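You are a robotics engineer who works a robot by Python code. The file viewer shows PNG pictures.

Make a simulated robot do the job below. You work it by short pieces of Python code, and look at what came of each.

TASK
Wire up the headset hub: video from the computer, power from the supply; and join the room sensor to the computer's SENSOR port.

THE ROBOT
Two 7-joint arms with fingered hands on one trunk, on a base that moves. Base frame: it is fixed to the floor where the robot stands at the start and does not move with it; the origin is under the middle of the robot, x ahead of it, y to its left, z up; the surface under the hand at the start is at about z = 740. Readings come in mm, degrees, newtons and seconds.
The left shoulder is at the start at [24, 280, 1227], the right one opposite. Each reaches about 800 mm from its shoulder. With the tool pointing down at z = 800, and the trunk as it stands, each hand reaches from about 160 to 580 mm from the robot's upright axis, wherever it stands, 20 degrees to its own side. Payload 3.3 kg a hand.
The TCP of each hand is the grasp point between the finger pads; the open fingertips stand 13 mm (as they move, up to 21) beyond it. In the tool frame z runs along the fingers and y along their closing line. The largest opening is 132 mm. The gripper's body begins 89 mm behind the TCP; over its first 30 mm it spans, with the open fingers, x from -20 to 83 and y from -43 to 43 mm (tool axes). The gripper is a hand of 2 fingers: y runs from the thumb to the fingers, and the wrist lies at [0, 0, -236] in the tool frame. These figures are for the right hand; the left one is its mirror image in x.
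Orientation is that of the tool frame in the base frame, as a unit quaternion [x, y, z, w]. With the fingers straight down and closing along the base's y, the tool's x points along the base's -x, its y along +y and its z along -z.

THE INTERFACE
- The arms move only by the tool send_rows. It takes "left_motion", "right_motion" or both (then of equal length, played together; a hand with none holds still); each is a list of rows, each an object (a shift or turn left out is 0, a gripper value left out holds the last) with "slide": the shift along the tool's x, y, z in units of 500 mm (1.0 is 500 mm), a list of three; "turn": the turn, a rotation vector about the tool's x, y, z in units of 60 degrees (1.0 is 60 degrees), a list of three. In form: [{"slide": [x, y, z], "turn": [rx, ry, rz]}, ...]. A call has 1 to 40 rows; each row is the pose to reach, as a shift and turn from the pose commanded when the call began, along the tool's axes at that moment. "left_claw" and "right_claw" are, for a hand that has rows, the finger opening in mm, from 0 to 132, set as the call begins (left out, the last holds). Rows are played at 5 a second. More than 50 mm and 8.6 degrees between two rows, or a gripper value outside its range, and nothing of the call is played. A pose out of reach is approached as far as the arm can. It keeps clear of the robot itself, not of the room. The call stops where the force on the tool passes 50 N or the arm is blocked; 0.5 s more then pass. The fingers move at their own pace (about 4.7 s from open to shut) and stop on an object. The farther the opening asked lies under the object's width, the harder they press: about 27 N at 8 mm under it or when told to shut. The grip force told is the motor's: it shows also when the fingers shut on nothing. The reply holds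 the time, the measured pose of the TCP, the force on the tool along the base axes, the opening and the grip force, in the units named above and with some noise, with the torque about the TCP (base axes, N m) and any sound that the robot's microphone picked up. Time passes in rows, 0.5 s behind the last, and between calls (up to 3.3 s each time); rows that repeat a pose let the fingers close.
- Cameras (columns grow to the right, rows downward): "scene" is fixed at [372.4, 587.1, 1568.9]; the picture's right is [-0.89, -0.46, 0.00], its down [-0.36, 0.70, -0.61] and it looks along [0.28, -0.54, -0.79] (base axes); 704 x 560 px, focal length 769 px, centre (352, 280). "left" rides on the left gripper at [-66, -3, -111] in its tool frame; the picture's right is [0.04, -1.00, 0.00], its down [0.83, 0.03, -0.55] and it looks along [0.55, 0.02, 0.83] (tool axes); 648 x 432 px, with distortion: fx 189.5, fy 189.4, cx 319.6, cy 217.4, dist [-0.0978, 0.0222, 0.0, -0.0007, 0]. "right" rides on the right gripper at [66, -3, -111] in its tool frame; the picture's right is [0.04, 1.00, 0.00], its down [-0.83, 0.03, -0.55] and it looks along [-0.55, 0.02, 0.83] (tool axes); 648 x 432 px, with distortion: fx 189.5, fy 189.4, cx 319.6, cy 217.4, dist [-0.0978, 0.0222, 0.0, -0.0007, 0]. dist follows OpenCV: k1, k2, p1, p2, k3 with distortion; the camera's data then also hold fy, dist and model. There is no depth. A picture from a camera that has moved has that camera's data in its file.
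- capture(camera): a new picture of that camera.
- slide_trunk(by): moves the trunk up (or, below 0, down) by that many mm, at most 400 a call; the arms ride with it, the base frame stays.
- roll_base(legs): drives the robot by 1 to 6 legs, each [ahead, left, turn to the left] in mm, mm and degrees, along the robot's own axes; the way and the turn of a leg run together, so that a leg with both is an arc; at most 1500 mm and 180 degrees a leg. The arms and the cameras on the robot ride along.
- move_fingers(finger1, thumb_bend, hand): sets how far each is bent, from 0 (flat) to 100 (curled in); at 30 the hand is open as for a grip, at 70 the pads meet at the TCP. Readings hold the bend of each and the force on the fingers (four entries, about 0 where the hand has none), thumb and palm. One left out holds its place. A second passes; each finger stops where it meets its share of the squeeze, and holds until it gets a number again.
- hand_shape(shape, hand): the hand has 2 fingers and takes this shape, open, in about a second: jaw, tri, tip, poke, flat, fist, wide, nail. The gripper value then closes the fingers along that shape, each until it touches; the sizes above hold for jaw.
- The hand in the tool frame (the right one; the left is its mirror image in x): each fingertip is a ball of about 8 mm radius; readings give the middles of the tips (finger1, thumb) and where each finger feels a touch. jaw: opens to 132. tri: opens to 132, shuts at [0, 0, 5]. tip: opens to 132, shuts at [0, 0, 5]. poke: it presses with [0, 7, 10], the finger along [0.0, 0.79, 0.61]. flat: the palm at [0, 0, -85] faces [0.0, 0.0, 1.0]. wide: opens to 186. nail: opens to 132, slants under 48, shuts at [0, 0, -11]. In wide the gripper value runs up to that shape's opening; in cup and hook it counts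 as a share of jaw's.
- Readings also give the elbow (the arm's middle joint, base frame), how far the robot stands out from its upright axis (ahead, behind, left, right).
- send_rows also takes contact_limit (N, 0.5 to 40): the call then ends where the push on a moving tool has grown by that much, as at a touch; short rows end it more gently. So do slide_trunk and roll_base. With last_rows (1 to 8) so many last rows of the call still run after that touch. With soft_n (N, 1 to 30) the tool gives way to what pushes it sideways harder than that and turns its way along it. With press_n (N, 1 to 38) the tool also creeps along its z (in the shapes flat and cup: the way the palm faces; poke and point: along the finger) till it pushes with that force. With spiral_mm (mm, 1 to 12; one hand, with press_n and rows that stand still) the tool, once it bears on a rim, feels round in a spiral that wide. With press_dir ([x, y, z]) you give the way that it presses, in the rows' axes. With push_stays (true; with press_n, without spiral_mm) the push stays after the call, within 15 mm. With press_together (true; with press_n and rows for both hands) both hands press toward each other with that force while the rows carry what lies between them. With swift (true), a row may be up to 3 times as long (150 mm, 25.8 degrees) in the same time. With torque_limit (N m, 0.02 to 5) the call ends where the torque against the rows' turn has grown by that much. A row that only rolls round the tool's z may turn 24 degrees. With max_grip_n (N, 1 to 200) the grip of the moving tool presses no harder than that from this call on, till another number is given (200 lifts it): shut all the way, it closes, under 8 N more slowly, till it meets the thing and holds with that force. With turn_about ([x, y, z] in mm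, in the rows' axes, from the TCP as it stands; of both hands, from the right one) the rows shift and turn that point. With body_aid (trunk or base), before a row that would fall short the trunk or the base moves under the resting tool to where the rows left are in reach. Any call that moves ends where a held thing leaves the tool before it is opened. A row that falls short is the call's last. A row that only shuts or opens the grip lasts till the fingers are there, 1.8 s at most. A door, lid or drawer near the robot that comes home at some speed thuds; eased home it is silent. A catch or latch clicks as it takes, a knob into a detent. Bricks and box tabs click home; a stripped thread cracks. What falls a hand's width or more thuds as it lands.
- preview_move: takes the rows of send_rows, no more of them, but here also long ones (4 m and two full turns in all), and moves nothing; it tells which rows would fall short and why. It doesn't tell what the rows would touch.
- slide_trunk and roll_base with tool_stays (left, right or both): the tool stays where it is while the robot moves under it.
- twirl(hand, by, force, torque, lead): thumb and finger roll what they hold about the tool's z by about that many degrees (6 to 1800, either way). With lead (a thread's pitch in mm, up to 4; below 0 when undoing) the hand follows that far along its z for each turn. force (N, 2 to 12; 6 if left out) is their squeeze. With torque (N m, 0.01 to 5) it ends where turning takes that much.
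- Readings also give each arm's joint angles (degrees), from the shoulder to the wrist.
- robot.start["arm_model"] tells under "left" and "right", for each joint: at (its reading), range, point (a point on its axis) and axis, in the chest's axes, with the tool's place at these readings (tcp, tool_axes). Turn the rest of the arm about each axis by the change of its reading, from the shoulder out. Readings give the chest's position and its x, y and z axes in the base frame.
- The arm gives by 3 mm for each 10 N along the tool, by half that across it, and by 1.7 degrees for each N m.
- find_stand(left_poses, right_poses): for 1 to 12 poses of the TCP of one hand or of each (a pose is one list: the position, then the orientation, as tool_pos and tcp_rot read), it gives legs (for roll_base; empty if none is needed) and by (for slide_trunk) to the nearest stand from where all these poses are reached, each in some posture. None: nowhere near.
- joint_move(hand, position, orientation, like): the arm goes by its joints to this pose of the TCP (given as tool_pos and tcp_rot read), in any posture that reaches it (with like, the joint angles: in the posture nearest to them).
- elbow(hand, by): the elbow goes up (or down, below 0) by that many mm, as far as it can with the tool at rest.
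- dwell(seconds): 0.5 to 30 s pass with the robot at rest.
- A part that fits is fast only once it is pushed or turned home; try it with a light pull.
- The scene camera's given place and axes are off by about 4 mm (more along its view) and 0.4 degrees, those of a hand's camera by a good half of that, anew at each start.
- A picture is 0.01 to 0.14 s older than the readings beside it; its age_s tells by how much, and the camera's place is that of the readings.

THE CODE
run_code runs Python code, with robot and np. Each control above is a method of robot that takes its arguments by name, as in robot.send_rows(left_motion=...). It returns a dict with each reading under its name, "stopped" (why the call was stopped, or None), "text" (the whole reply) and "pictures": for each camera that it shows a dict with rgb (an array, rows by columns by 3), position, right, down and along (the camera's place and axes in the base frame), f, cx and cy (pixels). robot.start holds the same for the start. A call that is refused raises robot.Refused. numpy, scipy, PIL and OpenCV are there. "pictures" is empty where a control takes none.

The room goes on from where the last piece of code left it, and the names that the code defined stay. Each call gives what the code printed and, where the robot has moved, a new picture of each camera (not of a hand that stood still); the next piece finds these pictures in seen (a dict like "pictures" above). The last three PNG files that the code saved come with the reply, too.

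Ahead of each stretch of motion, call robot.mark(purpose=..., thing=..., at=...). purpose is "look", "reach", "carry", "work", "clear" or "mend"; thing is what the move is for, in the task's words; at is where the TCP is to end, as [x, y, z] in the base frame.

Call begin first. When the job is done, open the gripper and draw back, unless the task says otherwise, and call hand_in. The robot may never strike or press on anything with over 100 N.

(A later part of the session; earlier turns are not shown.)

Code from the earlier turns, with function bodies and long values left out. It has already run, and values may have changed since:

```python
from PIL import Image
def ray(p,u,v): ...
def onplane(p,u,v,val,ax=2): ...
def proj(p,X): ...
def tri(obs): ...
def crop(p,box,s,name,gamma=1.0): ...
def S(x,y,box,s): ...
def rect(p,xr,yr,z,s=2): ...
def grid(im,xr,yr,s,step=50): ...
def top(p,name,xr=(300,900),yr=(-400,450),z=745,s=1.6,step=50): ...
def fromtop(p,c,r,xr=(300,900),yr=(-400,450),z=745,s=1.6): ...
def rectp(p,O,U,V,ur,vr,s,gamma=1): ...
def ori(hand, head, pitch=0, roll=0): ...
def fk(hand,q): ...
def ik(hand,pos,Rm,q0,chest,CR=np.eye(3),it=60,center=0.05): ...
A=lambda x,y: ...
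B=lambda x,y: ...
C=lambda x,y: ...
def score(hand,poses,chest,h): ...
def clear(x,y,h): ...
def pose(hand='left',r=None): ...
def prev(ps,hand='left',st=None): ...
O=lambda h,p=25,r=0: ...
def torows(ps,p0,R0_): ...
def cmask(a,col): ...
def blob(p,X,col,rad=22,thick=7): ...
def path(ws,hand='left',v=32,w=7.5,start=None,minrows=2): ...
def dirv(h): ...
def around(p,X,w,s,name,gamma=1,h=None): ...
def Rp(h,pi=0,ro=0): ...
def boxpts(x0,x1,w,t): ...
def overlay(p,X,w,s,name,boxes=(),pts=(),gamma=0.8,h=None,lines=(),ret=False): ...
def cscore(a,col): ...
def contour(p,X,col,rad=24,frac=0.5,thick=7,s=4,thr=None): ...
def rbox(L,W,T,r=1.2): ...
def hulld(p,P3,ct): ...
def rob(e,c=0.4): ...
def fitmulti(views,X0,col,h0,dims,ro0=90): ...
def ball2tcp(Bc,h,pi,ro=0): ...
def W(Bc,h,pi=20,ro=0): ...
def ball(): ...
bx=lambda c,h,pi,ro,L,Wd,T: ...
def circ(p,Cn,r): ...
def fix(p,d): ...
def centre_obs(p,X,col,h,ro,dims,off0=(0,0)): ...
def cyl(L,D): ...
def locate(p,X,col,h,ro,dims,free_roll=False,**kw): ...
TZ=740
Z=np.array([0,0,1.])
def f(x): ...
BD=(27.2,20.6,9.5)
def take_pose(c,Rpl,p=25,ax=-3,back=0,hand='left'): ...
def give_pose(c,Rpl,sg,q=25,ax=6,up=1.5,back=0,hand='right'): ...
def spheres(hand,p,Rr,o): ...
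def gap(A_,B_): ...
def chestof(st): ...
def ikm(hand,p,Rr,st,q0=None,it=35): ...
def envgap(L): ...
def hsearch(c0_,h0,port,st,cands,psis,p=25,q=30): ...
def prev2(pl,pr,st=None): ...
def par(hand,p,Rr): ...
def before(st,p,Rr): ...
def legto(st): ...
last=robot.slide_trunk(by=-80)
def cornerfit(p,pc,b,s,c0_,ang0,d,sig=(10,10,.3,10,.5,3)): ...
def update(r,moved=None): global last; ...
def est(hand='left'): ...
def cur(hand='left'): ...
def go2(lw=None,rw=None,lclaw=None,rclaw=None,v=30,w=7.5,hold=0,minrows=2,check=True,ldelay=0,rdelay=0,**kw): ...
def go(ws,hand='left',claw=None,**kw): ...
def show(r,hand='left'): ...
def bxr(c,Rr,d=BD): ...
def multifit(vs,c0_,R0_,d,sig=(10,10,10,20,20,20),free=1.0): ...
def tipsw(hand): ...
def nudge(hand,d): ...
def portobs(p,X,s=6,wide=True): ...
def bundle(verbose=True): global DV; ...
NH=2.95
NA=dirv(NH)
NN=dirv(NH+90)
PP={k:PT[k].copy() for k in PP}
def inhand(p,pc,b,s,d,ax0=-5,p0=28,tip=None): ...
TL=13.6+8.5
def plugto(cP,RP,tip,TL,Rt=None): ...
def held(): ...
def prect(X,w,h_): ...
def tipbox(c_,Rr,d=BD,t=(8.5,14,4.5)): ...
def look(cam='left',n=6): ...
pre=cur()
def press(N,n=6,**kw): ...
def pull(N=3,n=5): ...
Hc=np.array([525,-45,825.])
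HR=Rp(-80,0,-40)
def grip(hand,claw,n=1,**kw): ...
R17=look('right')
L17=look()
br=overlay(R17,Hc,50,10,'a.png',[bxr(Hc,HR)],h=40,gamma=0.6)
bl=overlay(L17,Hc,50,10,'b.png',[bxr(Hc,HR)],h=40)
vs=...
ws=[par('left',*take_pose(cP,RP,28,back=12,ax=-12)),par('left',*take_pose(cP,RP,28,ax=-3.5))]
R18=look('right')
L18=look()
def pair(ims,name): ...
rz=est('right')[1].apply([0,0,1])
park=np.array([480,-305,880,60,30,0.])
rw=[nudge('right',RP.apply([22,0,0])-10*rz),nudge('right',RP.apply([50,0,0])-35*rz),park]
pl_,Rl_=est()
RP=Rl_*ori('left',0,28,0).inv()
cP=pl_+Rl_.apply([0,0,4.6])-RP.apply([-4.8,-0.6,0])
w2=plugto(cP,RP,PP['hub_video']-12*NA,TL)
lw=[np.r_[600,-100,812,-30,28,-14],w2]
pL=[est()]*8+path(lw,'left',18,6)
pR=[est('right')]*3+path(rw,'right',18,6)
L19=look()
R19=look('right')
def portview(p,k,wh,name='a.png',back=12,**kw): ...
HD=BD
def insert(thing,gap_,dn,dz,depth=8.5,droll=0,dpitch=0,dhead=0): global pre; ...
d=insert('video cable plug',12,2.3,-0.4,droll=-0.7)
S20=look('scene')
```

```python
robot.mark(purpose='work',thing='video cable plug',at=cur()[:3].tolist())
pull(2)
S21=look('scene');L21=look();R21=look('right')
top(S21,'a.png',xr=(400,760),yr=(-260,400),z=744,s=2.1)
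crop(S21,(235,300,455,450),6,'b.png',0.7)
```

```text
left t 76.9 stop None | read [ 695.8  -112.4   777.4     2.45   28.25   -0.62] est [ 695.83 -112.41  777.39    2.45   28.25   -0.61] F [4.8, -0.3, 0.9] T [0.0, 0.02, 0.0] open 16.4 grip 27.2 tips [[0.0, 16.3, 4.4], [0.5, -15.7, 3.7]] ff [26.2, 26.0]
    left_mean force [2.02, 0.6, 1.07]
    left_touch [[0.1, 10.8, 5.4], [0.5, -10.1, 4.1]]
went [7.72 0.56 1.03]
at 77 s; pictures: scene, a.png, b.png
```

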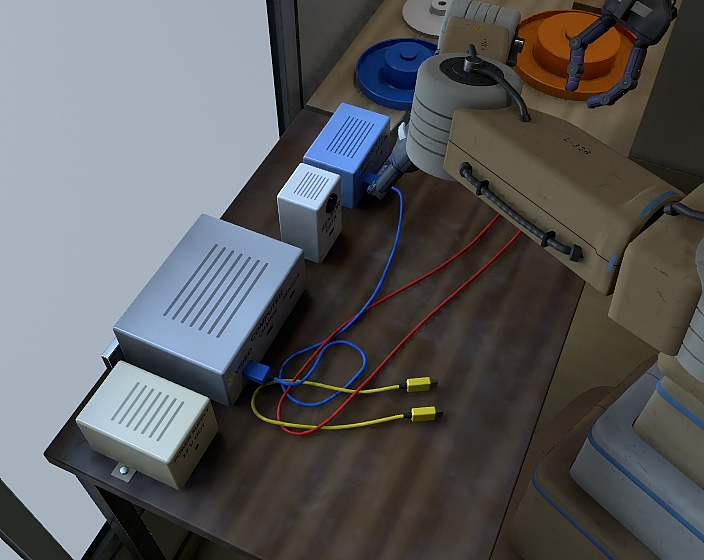

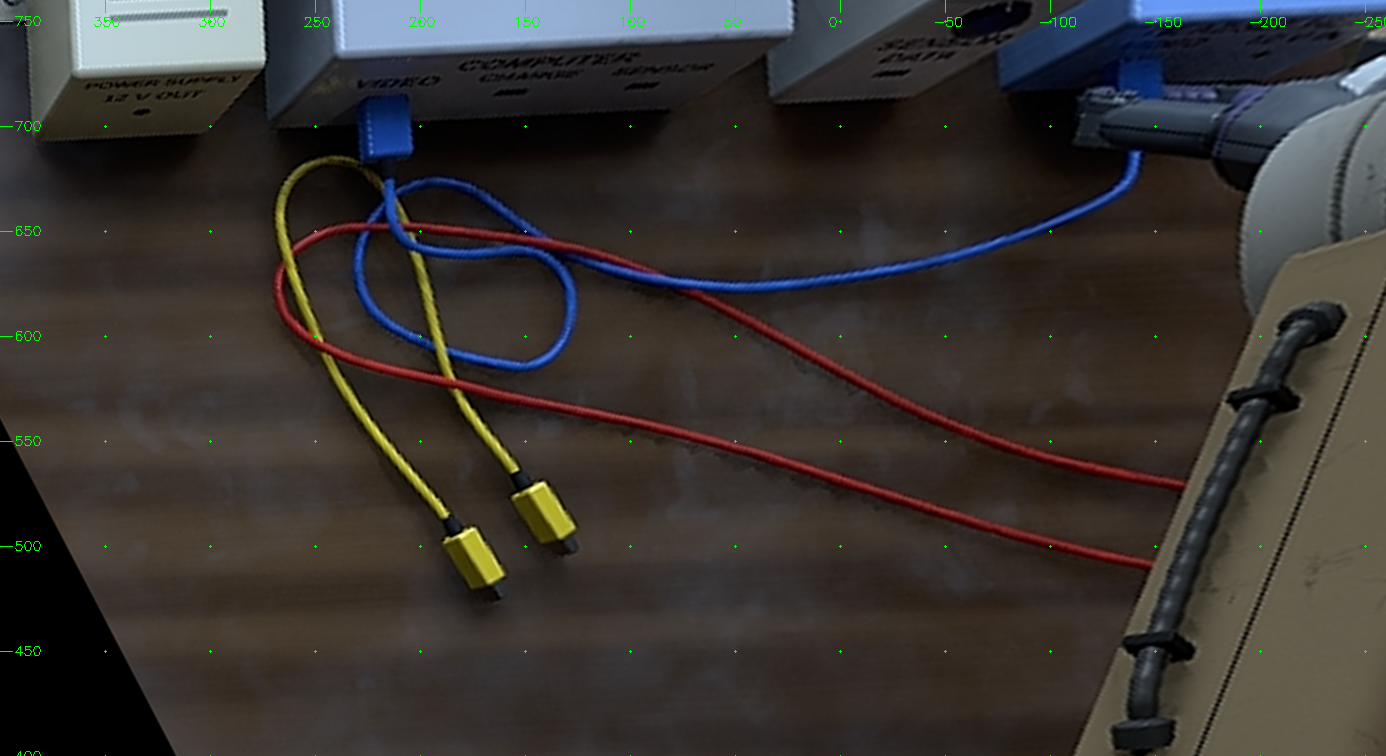

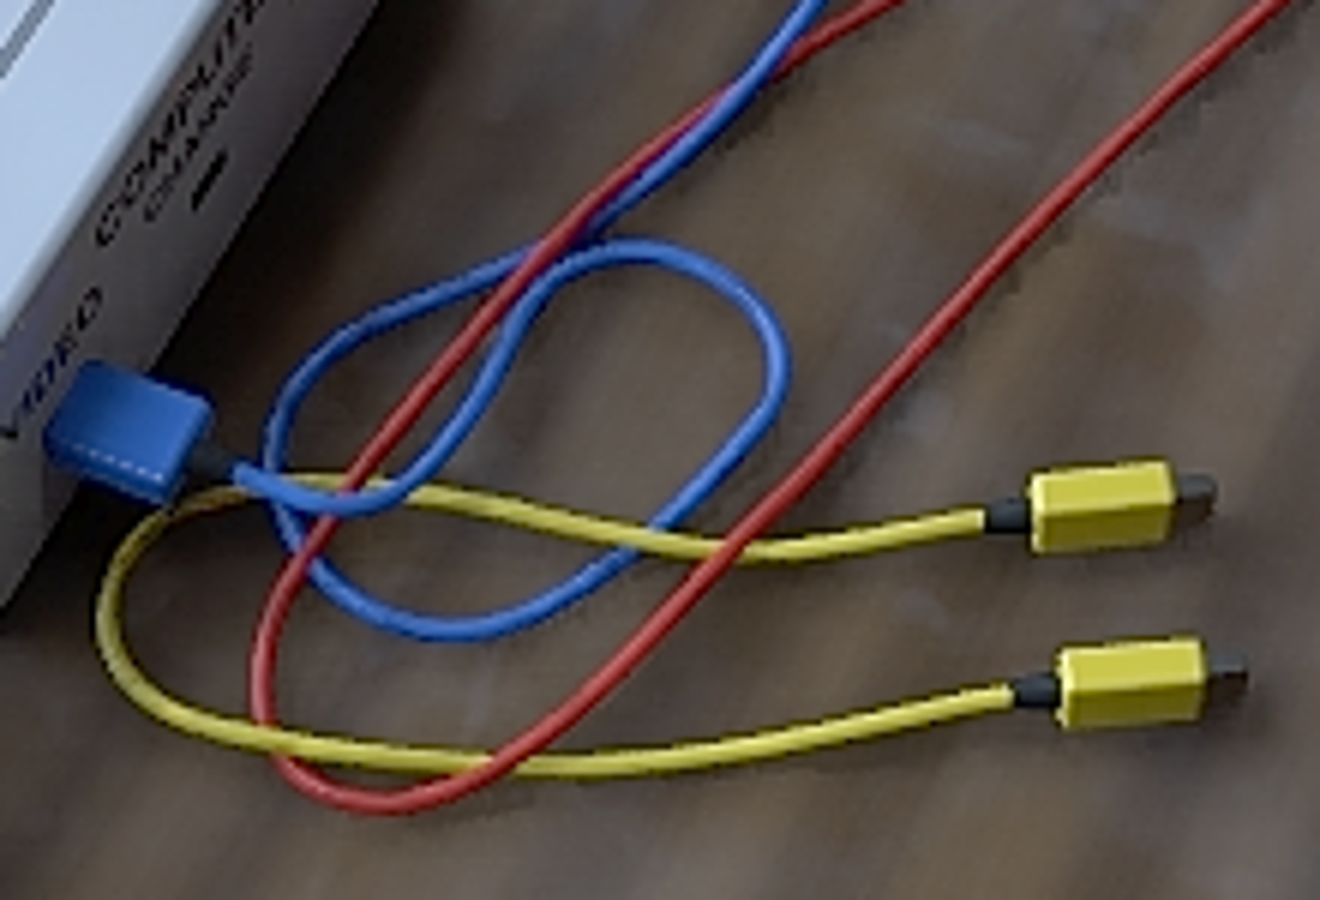

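```python
RD=(26,12)
cR1,hR1=locate(R21,[520,-192,746],'r',-104,0,RD);cR2,hR2=locate(R21,[482,-181,746],'r',-104,0,RD)
cR1=np.array([520.5,-190,746.]);hR1=-105
w3=W(cR1-5*dirv(hR1)+28*Z,hR1,30)
ws=[nudge('left',-12*NA+30*Z),np.r_[600,-160,825,-45,29,0],w3]
ps=path(ws);print(min(gap(spheres('left',*q,32),spheres('right',*est('right'),24)) for q in ps),min(envgap(spheres('left',*q,30)) for q in ps[2:]))
robot.mark(purpose='reach',thing='power cable plug',at=w3[:3])
go(ws,claw=29,ldelay=3,v=22,w=6.5)
L22=look();cR1,hR1=locate(L22,cR1,'r',hR1,0,RD)
b=overlay(L22,cR1,50,10,'a.png',[bx(cR1,hR1,0,0,26,12,12)],h=40)
```

```text
located [ 522.19 -188.33 -106.82    0.83    0.  ] cost 5.8
located [ 483.69 -177.48 -105.72    0.83   -0.  ] cost 6.8
111.0106169934166 25.299999999999955
left t 83.0 stop None | read [ 520.3  -184.8   779.   -104.63   30.11   -0.27] est [ 520.6  -184.51  778.91 -104.68   30.09   -0.24] F [0.1, 0.4, 0.0] T [-0.06, 0.03, -0.03] open 29.9 grip 0.0 tips [[0.6, 21.7, 5.8], [0.7, -22.9, 4.2]] ff [0.0, 0.0]
located [ 520.55 -195.81 -106.08    0.95   -0.  ] cost 10.1
a.png (270, 134, 370, 214) 10
at 83 s; pictures: scene, left, a.png
```

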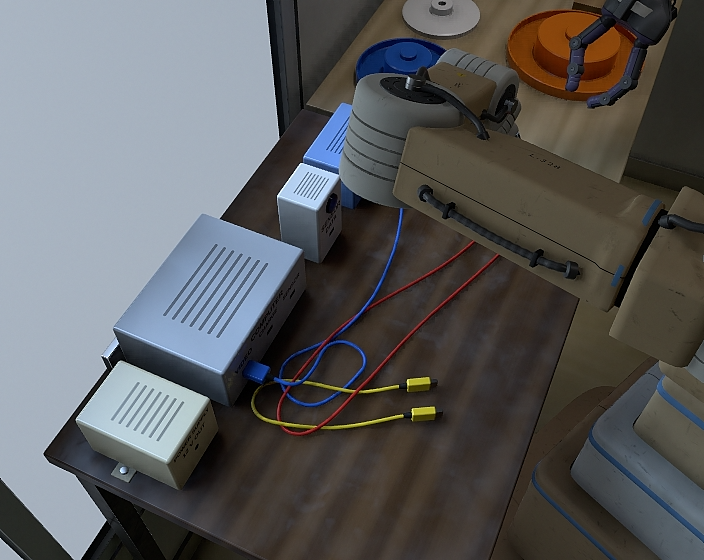

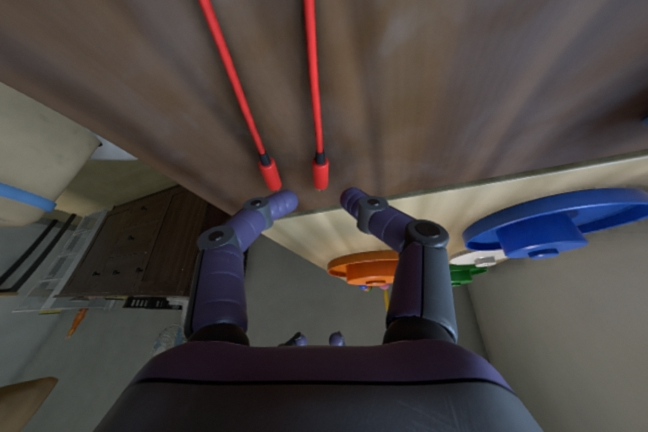

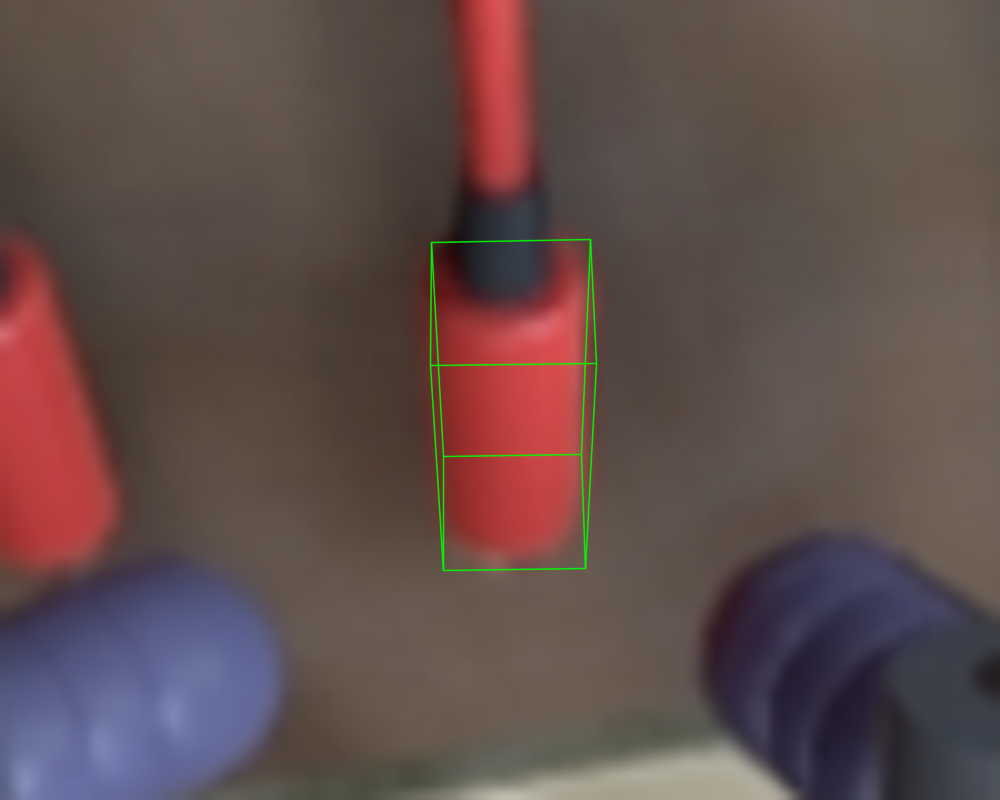

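```python
RD=(25,11.3)
cR1=np.array([521.3,-192.5,745.7]);hR1=-106.2
g0=cR1-3*dirv(hR1);g0[2]=TZ
ws=[W(g0+18*Z,hR1,30),W(g0+8*Z,hR1,30)]
robot.mark(purpose='reach',thing='power cable plug',at=W(g0+10.5*Z,hR1,30)[:3])
go(ws,claw=22,v=4.5,contact_limit=2.5)
L23=look()
grip('left',0)
L24=look();R24=look('right')
pair([overlay(p,cR1,36,10,'',[bx(cR1,hR1,0,0,25,11.3,11.3)],h=30,ret=True) for p in (L23,L24)],'a.png')
overlay(R24,cR1,36,14,'b.png',h=26,gamma=.6)
```

```text
left t 85.2 stop stopped in row 8 (left hand): the force on the tool changed by as much as was asked; the commanded pose now lies on the row's line, as far along as the tool got | read [ 523.   -186.5   755.3  -106.49   29.82    0.01] est [ 522.98 -186.48  755.53 -106.48   29.82    0.01] F [0.1, 0.7, -0.2] T [0.0, 0.01, -0.01] open 21.8 grip 0.0 tips [[-0.2, 18.9, 4.9], [0.3, -20.3, 4.9]] ff [0.0, 0.0]
    stopped in row 8 (left hand) the force on the tool changed by as much as was asked; the commanded pose now lies on the row's line, as far along as the tool got
left t 86.8 stop None | read [ 523.   -187.2   757.3  -106.45   29.95    0.19] est [ 522.99 -186.84  756.43 -106.46   29.89    0.1 ] F [-1.4, -0.1, 7.3] T [-0.01, 0.0, -0.04] open 5.7 grip 27.1 tips [[-0.5, 7.0, 3.9], [0.0, -6.8, 2.4]] ff [20.1, 21.0]
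    left_mean force [-0.5, 0.06, 2.85]
    left_touch [[-4.1, 4.4, 11.9], [-3.0, -6.1, 9.7]]
b.png (296, 144, 368, 196) 14
at 87 s; pictures: scene, left, a.png, b.png
```

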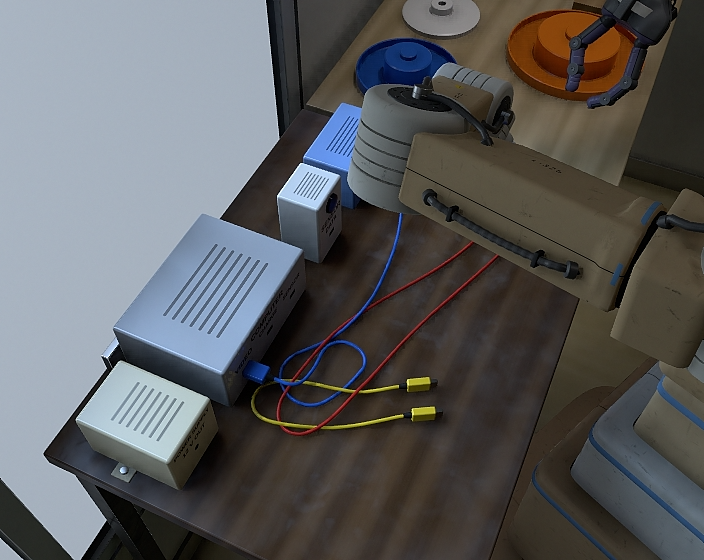

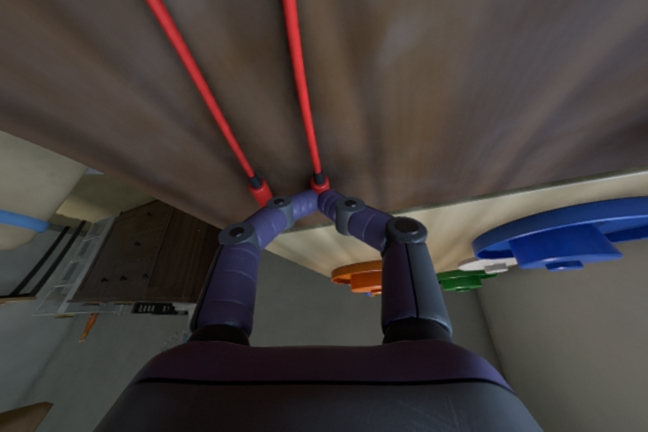

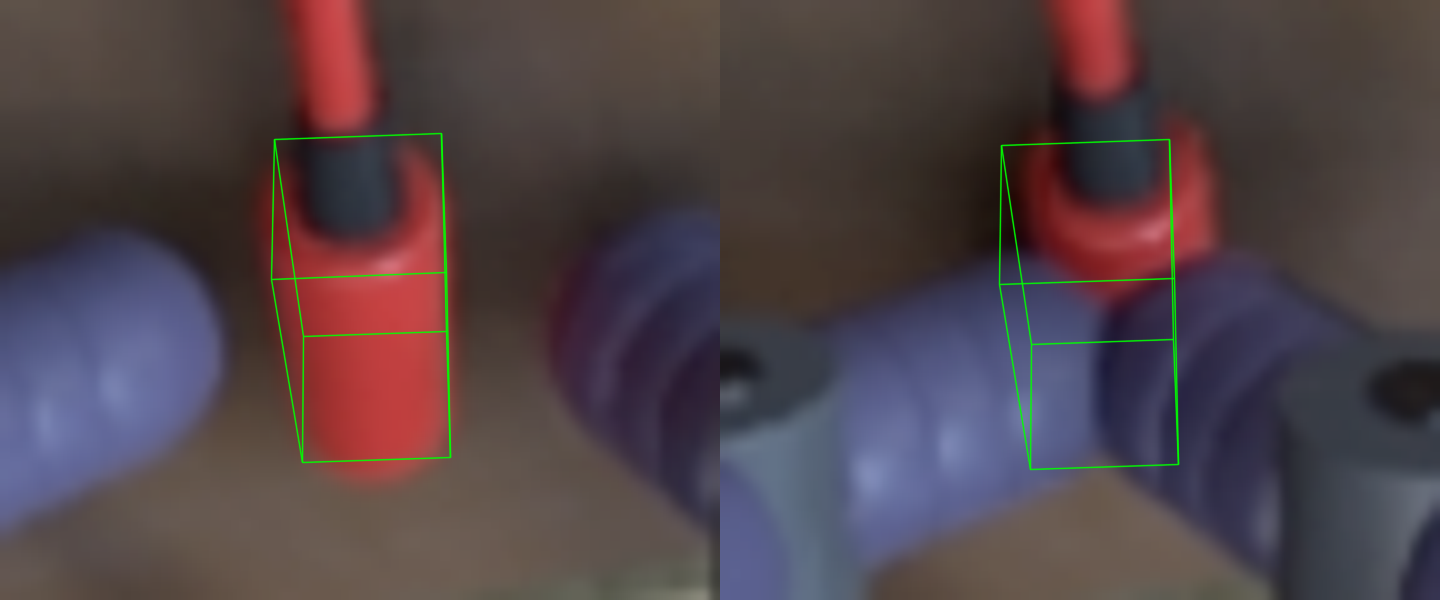

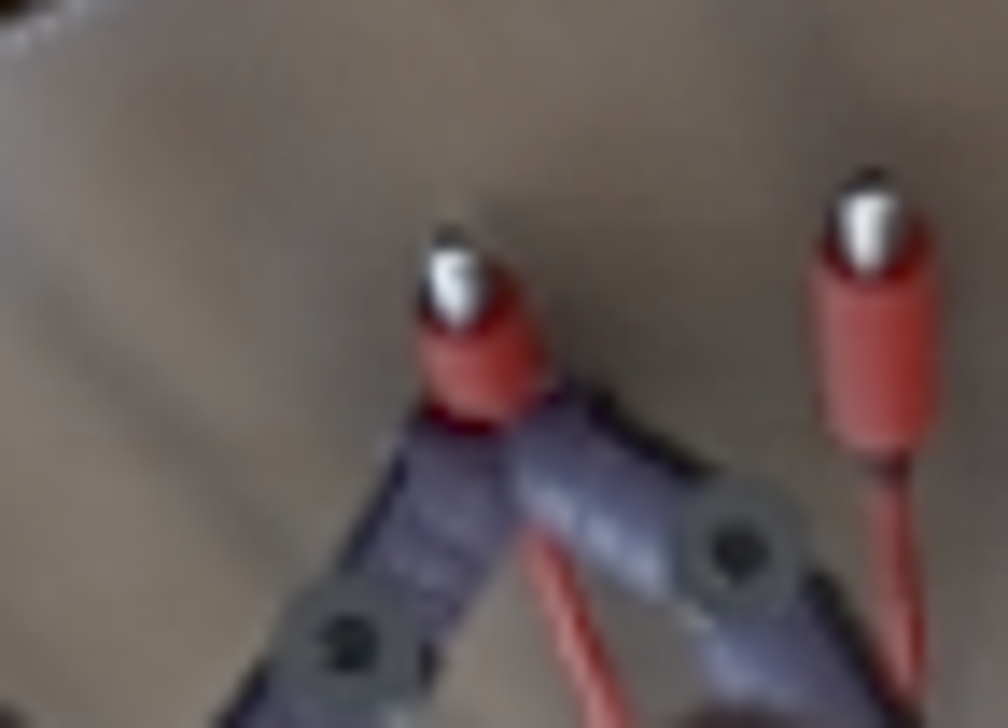

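```python
res=[]
for h in (-30,-35,-40,-45,-50,-55):
  for y in (-110,-80,-50,-20):
    x=max([0]+[xx for xx in range(60,220,5) if clear(xx,y,h)>=30])
    if not x: continue
    for z in (-80,-140):
        st=[x,y,h,z];sc={}
        for k,p_,Rr in (('R1',[521,-192,738],O(-106,0)),('R2',[483,-181,738],O(-106,0)),('hub',[706,-174,763],O(3,0)),('hub_r',[706,-174,763],O(3,0,-20)),('hubpre',[660,-174,790],O(3,0)),('ps',[679,341,763],O(3,0)),('mid',[560,200,850],O(-20,0))):
            sc[k]=ikm('left',p_,Rr,st,[80,20,-100,70,-60,0,(Rr*O(0,0).inv()).as_euler('ZXY',degrees=True)[0]-h+50])[1]
        res.append((min(sc.values()),st,sc))
for r in sorted(res,key=lambda r:-r[0])[:14]: print(r)
print([r for r in res if r[1][2]==-35 and r[1][3]==-80])
```

```text
(17, [75, -110, -50, -80], {'R1': 22, 'R2': 22, 'hub': 20, 'hub_r': 33, 'hubpre': 18, 'ps': 30, 'mid': 17})
(15, [105, -110, -40, -80], {'R1': 23, 'R2': 23, 'hub': 18, 'hub_r': 33, 'hubpre': 20, 'ps': 21, 'mid': 15})
(15, [95, -110, -45, -80], {'R1': 23, 'R2': 23, 'hub': 20, 'hub_r': 33, 'hubpre': 20, 'ps': 30, 'mid': 15})
(13, [105, -110, -40, -140], {'R1': 23, 'R2': 23, 'hub': 17, 'hub_r': 29, 'hubpre': 18, 'ps': 20, 'mid': 13})
(13, [95, -110, -45, -140], {'R1': 22, 'R2': 22, 'hub': 17, 'hub_r': 28, 'hubpre': 17, 'ps': 29, 'mid': 13})
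(12, [60, -110, -55, -80], {'R1': 21, 'R2': 21, 'hub': 19, 'hub_r': 33, 'hubpre': 17, 'ps': 26, 'mid': 12})
(11, [90, -80, -55, -80], {'R1': 22, 'R2': 22, 'hub': 20, 'hub_r': 34, 'hubpre': 18, 'ps': 34, 'mid': 11})
(10, [75, -110, -50, -140], {'R1': 20, 'R2': 20, 'hub': 16, 'hub_r': 26, 'hubpre': 15, 'ps': 32, 'mid': 10})
(7, [110, -80, -50, -80], {'R1': 23, 'R2': 23, 'hub': 20, 'hub_r': 33, 'hubpre': 19, 'ps': 36, 'mid': 7})
(6, [115, -110, -35, -80], {'R1': 24, 'R2': 24, 'hub': 6, 'hub_r': 33, 'hubpre': 20, 'ps': 15, 'mid': 15})
(6, [135, -80, -35, -140], {'R1': 24, 'R2': 25, 'hub': 14, 'hub_r': 30, 'hubpre': 19, 'ps': 7, 'mid': 6})
(5, [135, -80, -35, -80], {'R1': 23, 'R2': 24, 'hub': 5, 'hub_r': 33, 'hubpre': 21, 'ps': 16, 'mid': 8})
(5, [135, -80, -40, -80], {'R1': 24, 'R2': 24, 'hub': 20, 'hub_r': 33, 'hubpre': 21, 'ps': 25, 'mid': 5})
(5, [125, -80, -45, -80], {'R1': 23, 'R2': 23, 'hub': 21, 'hub_r': 33, 'hubpre': 20, 'ps': 33, 'mid': 5})
[(6, [115, -110, -35, -80], {'R1': 24, 'R2': 24, 'hub': 6, 'hub_r': 33, 'hubpre': 20, 'ps': 15, 'mid': 15}), (5, [135, -80, -35, -80], {'R1': 23, 'R2': 24, 'hub': 5, 'hub_r': 33, 'hubpre': 21, 'ps': 16, 'mid': 8}), (-86, [140, -50, -35, -80], {'R1': 23, 'R2': 23, 'hub': -3, 'hub_r': 33, 'hubpre': 20, 'ps': 15, 'mid': -86}), (-189, [140, -20, -35, -80], {'R1': 19, 'R2': 19, 'hub': -189, 'hub_r': 24, 'hubpre': 8, 'ps': 14, 'mid': -31})]
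at 87 s; pictures: none, as the robot has not moved
```

```python
stR=[105,-108,-41,-80]
print([clear(*(np.array([142.8,-41.7,-20.9])*(1-t)+np.array(stR[:3])*t)) for t in np.linspace(0,1,6)])
w=np.r_[523,-187,782,-106,18,0]
robot.mark(purpose='mend',thing='power cable plug',at=w[:3].tolist())
go([w],claw=24,ldelay=2,v=10,w=5)
r=robot.roll_base(legs=legto(stR),tool_stays='left');update(r,{'left':None,'right':None});show(r);print(r['robot x, y, heading'])
r=robot.hand_shape(shape='nail',hand='left');update(r);show(r)
L25=look();cR1,hR1=locate(L25,cR1,'r',hR1,0,RD);cR2,hR2=locate(L25,[483,-183,745.7],'r',-106,0,RD)
```

```text
[35, 42, 45, 45, 41, 33]
left t 89.9 stop None | read [ 522.4  -185.    780.   -105.88   18.23    0.08] est [ 522.77 -186.24  781.24 -105.95   18.09    0.03] F [0.3, 0.4, -0.3] T [-0.02, 0.03, -0.02] open 24.3 grip 0.1 tips [[0.2, 19.8, 4.7], [0.2, -21.4, 4.9]] ff [0.0, 0.0]
left t 93.5 stop None | read [ 522.3  -183.8   780.   -106.23   18.33   -0.1 ] est [ 522.3  -183.82  780.01 -106.23   18.33   -0.1 ] F [-0.3, 0.4, 0.2] T [0.03, -0.04, 0.0] open 24.3 grip 0.0 tips [[0.2, 19.8, 4.7], [0.2, -21.4, 4.9]] ff [0.0, 0.0]
[104.4, -108.3, -41.3]
left t 94.4 stop None | read [ 522.3  -183.6   780.   -106.23   18.18   -0.12] est [ 522.3  -183.71  780.01 -106.23   18.25   -0.11] F [-0.5, 0.2, 0.5] T [0.01, 0.03, 0.02] open 125.1 grip 0.0 tips [[0.2, 73.1, 6.0], [-0.3, -74.1, 5.7]] ff [0.0, 0.0]
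located [ 524.93 -192.49 -102.79    1.05    0.  ] cost 6.1
located [ 482.4  -182.18 -105.91    0.99   -0.  ] cost 6.6
at 94 s; pictures: scene, right, left
```

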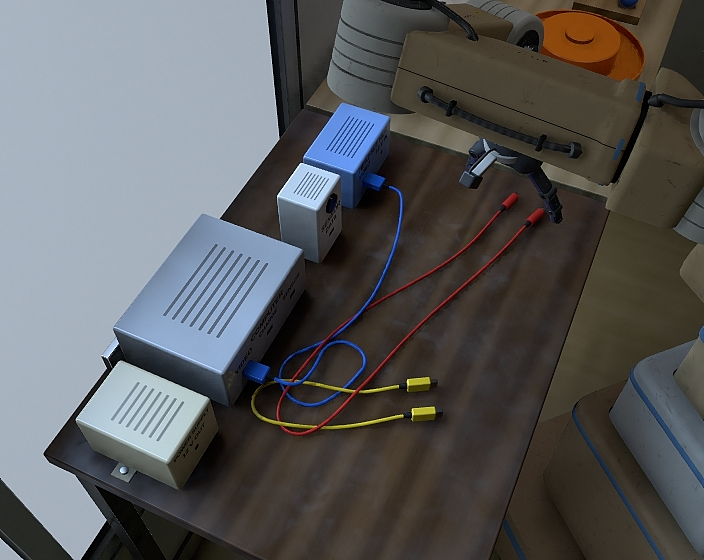

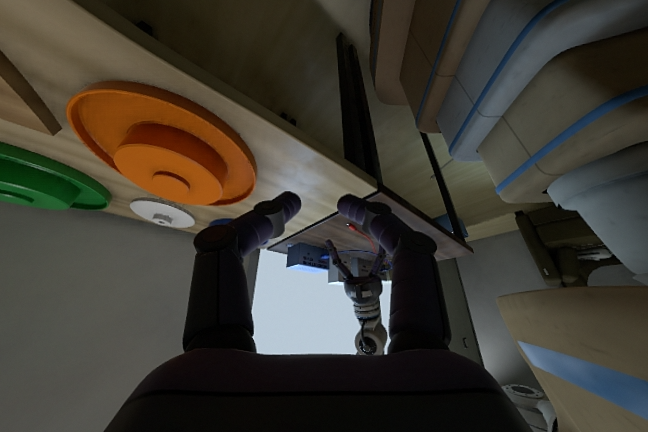

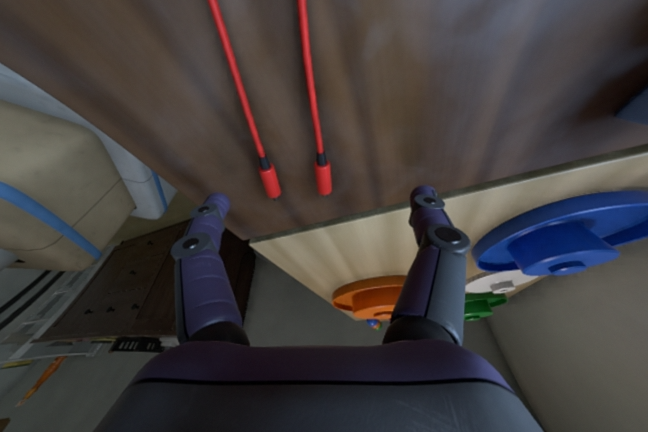

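```python
g0=cR1-3.5*dirv(hR1)
w=np.r_[g0[0],g0[1],768,hR1,0,0]
robot.mark(purpose='reach',thing='power cable plug',at=w[:3].tolist())
go([w],claw=22,minrows=17)
L26=look();S26=look('scene');R26=look('right');cR1,hR1=locate(L26,cR1,'r',hR1,0,RD)
overlay(L26,cR1,70,9,'a.png',[bx(cR1,hR1,0,0,25,11.3,11.3)],h=50,lines=[circ(L26,t,8.3) for t in tipsw('left')])
overlay(R26,cR1+30*Z,36,14,'b.png',h=26,gamma=.6)
```

```text
left t 98.5 stop None | read [ 524.1  -192.1   767.7  -103.07    0.07    0.09] est [ 525.08 -190.26  767.88 -102.9     0.03    0.03] F [-0.7, 0.2, -1.2] T [0.01, -0.01, -0.03] open 21.4 grip 0.0 tips [[0.1, 19.4, -11.2], [0.2, -20.3, -11.6]] ff [0.0, 0.0]
located [ 525.83 -192.71 -102.71    1.02    0.  ] cost 5.6
a.png (249, 141, 389, 241) 9
b.png (315, 211, 387, 263) 14
at 99 s; pictures: scene, left, a.png, b.png
```

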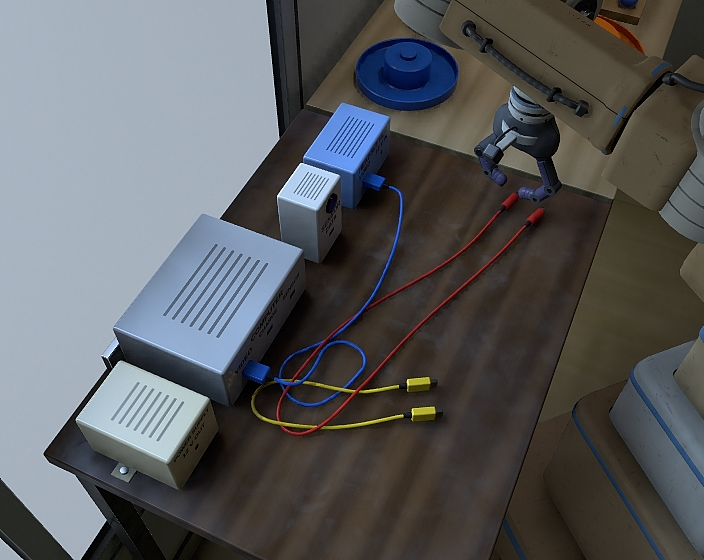

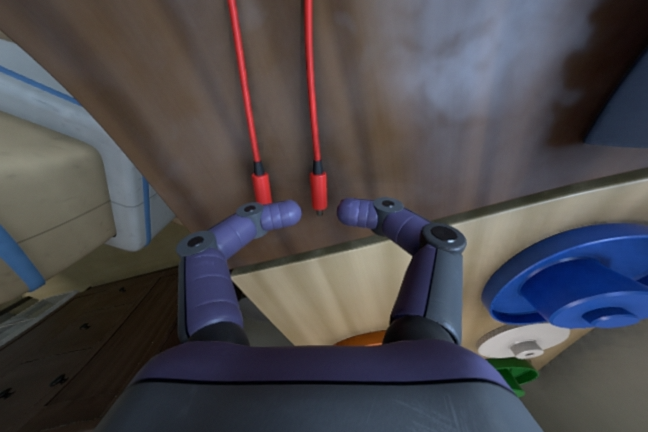

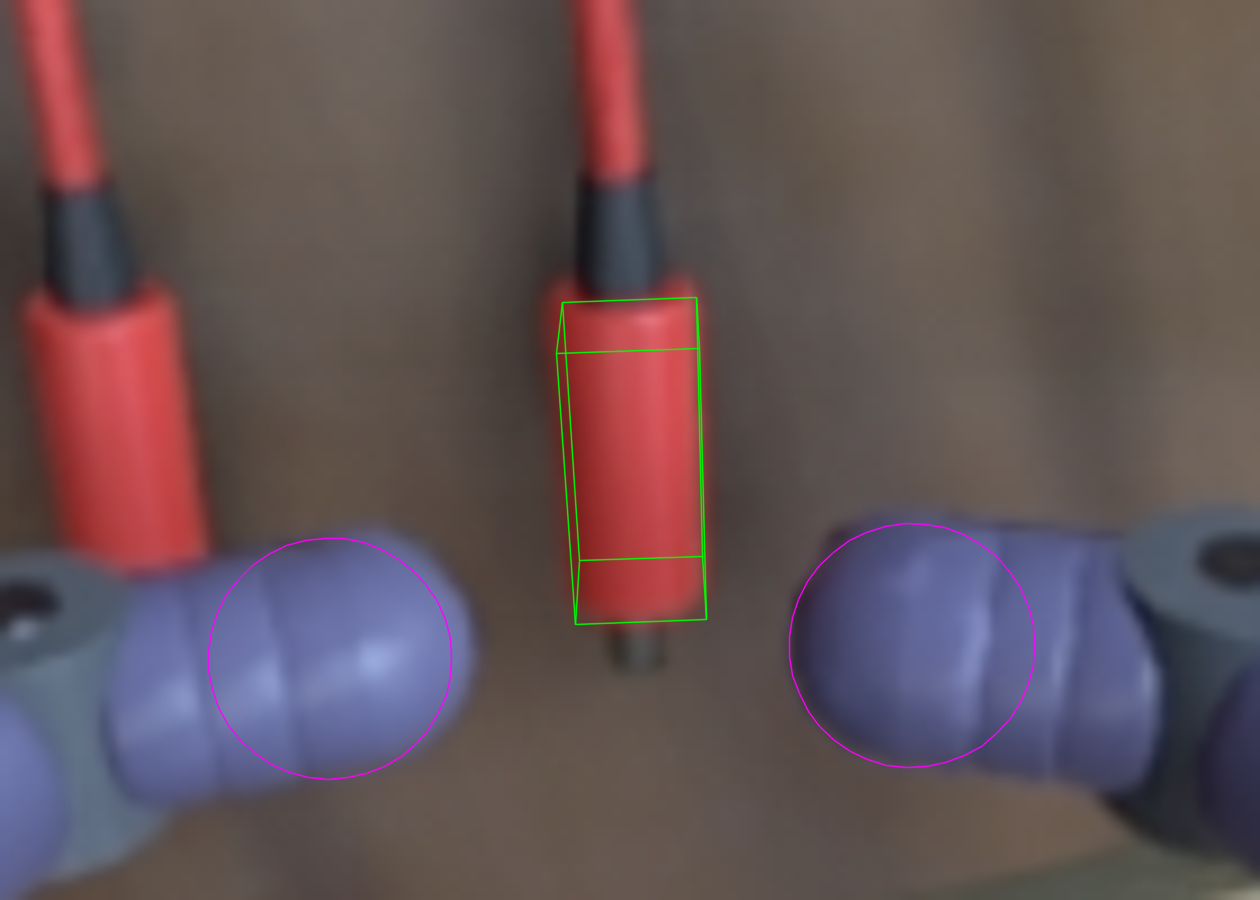

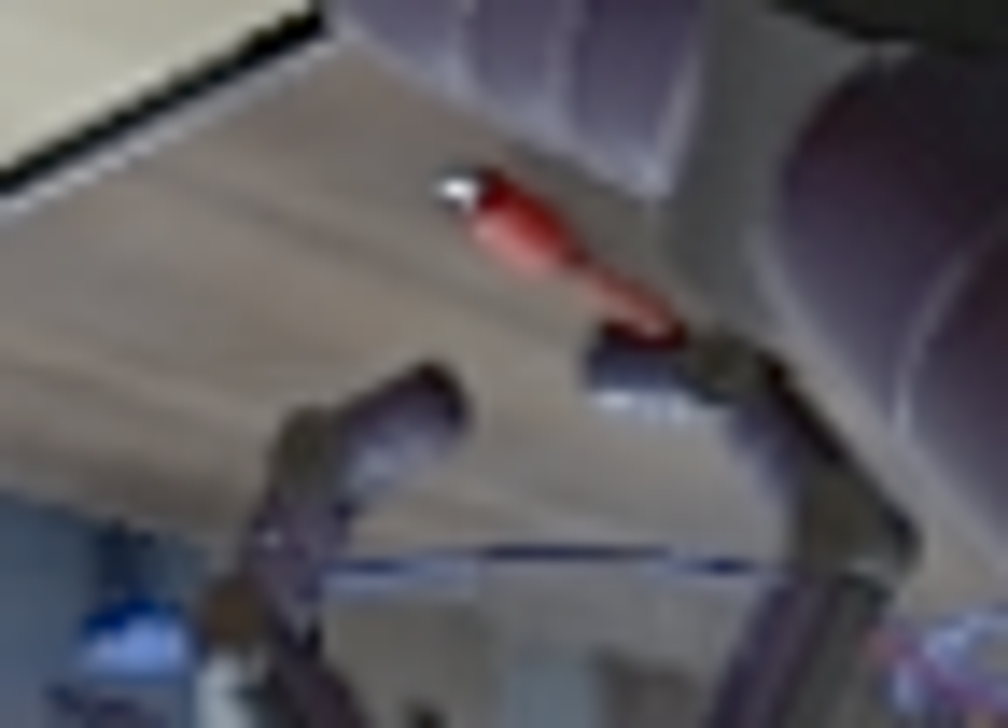

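```python
p_,R_=est()
for n_,(u,v,xx) in {'dip':(251.5,208,-9.5),'dipT':(388.5,203.5,-9.5),'pip':(196,241,-11),'pipT':(446,234,-11)}.items():
    o=R_.inv().apply(L26['position']-p_);d=R_.inv().apply(ray(L26,u,v));print(n_,o+d*(xx-o[0])/d[0])
n=dirv(hR1+90);a=dirv(hR1);print('R2 lateral',(cR2-cR1)@n)
g0=cR1-3.5*a;g0[2]=0
ws=[np.r_[g0+3*n+747*Z,hR1,0,0],np.r_[g0+5*n+742.5*Z,hR1,0,0],np.r_[g0+9*n+740*Z,hR1,0,0],np.r_[g0+9.5*n+735*Z,hR1,0,0]]
robot.mark(purpose='reach',thing='power cable plug',at=(g0+9*n+738*Z).tolist())
go(ws,v=4.5,contact_limit=3)
L27=look()
overlay(L27,cR1,70,9,'a.png',h=50,lines=[circ(L27,t,8.3) for t in tipsw('left')])
```

```text
dip [ -9.5   36.02 -19.45]
dipT [ -9.5  -40.48 -19.11]
pip [-11.    51.96 -49.19]
pipT [-11.   -56.48 -48.99]
R2 lateral -44.681517801069475
left t 101.5 stop stopped in row 10 (left hand): the force on the tool changed by as much as was asked; the commanded pose now lies on the row's line, as far along as the tool got | read [ 535.7  -193.4   736.7  -102.5     0.07    0.09] est [ 535.59 -193.37  737.01 -102.51    0.07    0.09] F [0.0, -0.2, 2.3] T [0.0, 0.0, 0.0] open 21.9 grip 0.0 tips [[0.1, 19.4, -11.2], [-0.4, -19.5, -10.7]] ff [0.6, 1.6]
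    left_touch [[-1.0, 16.9, -4.2], [-0.1, -19.2, -3.5]]
    stopped in row 10 (left hand) the force on the tool changed by as much as was asked; the commanded pose now lies on the row's line, as far along as the tool got
a.png (231, 162, 371, 262) 9
at 101 s; pictures: scene, left, a.png
```

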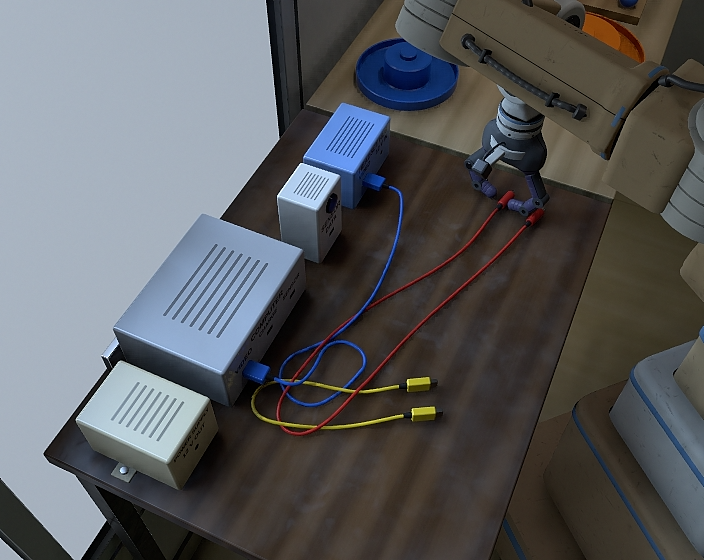

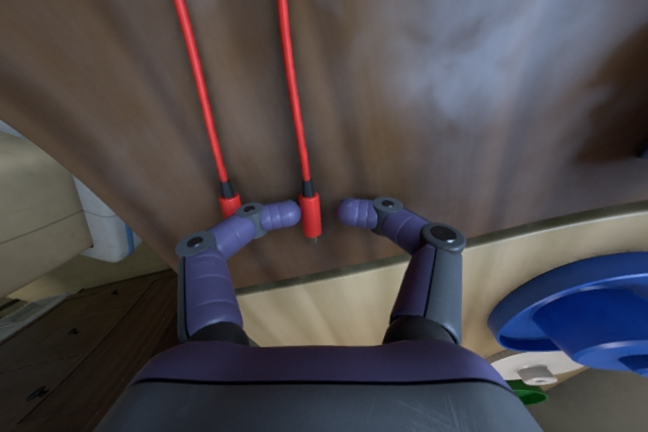

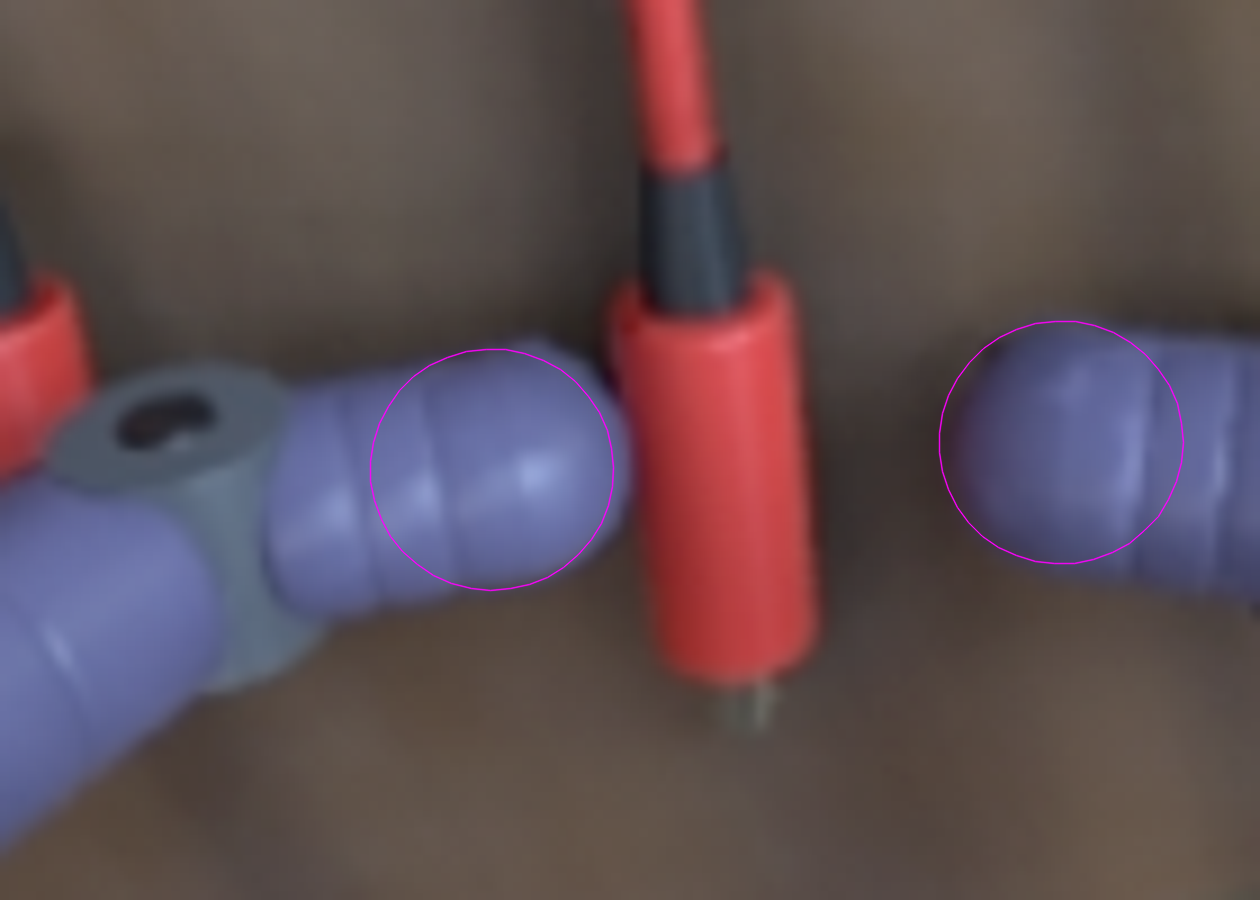

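```python
grip('left',0,n=1,max_grip_n=15,press_n=3)
L28=look()
overlay(L28,cR1+9*n,50,12,'a.png',h=36,lines=[circ(L28,t,8.3) for t in tipsw('left')])
```

```text
left t 103.2 stop None | read [ 536.5  -192.9   735.1  -102.5     0.07    0.09] est [ 536.49 -192.9   735.12 -102.5     0.07    0.09] F [1.0, 1.5, 3.5] T [-0.02, 0.02, 0.02] open 7.6 grip 15.2 tips [[-0.3, 10.3, -11.5], [0.8, -11.7, -13.1]] ff [13.4, 14.5]
    left_touch [[0.2, 5.3, -10.9], [0.1, -7.1, -11.5]]
a.png (264, 179, 364, 251) 12
at 103 s; pictures: scene, left, a.png
```

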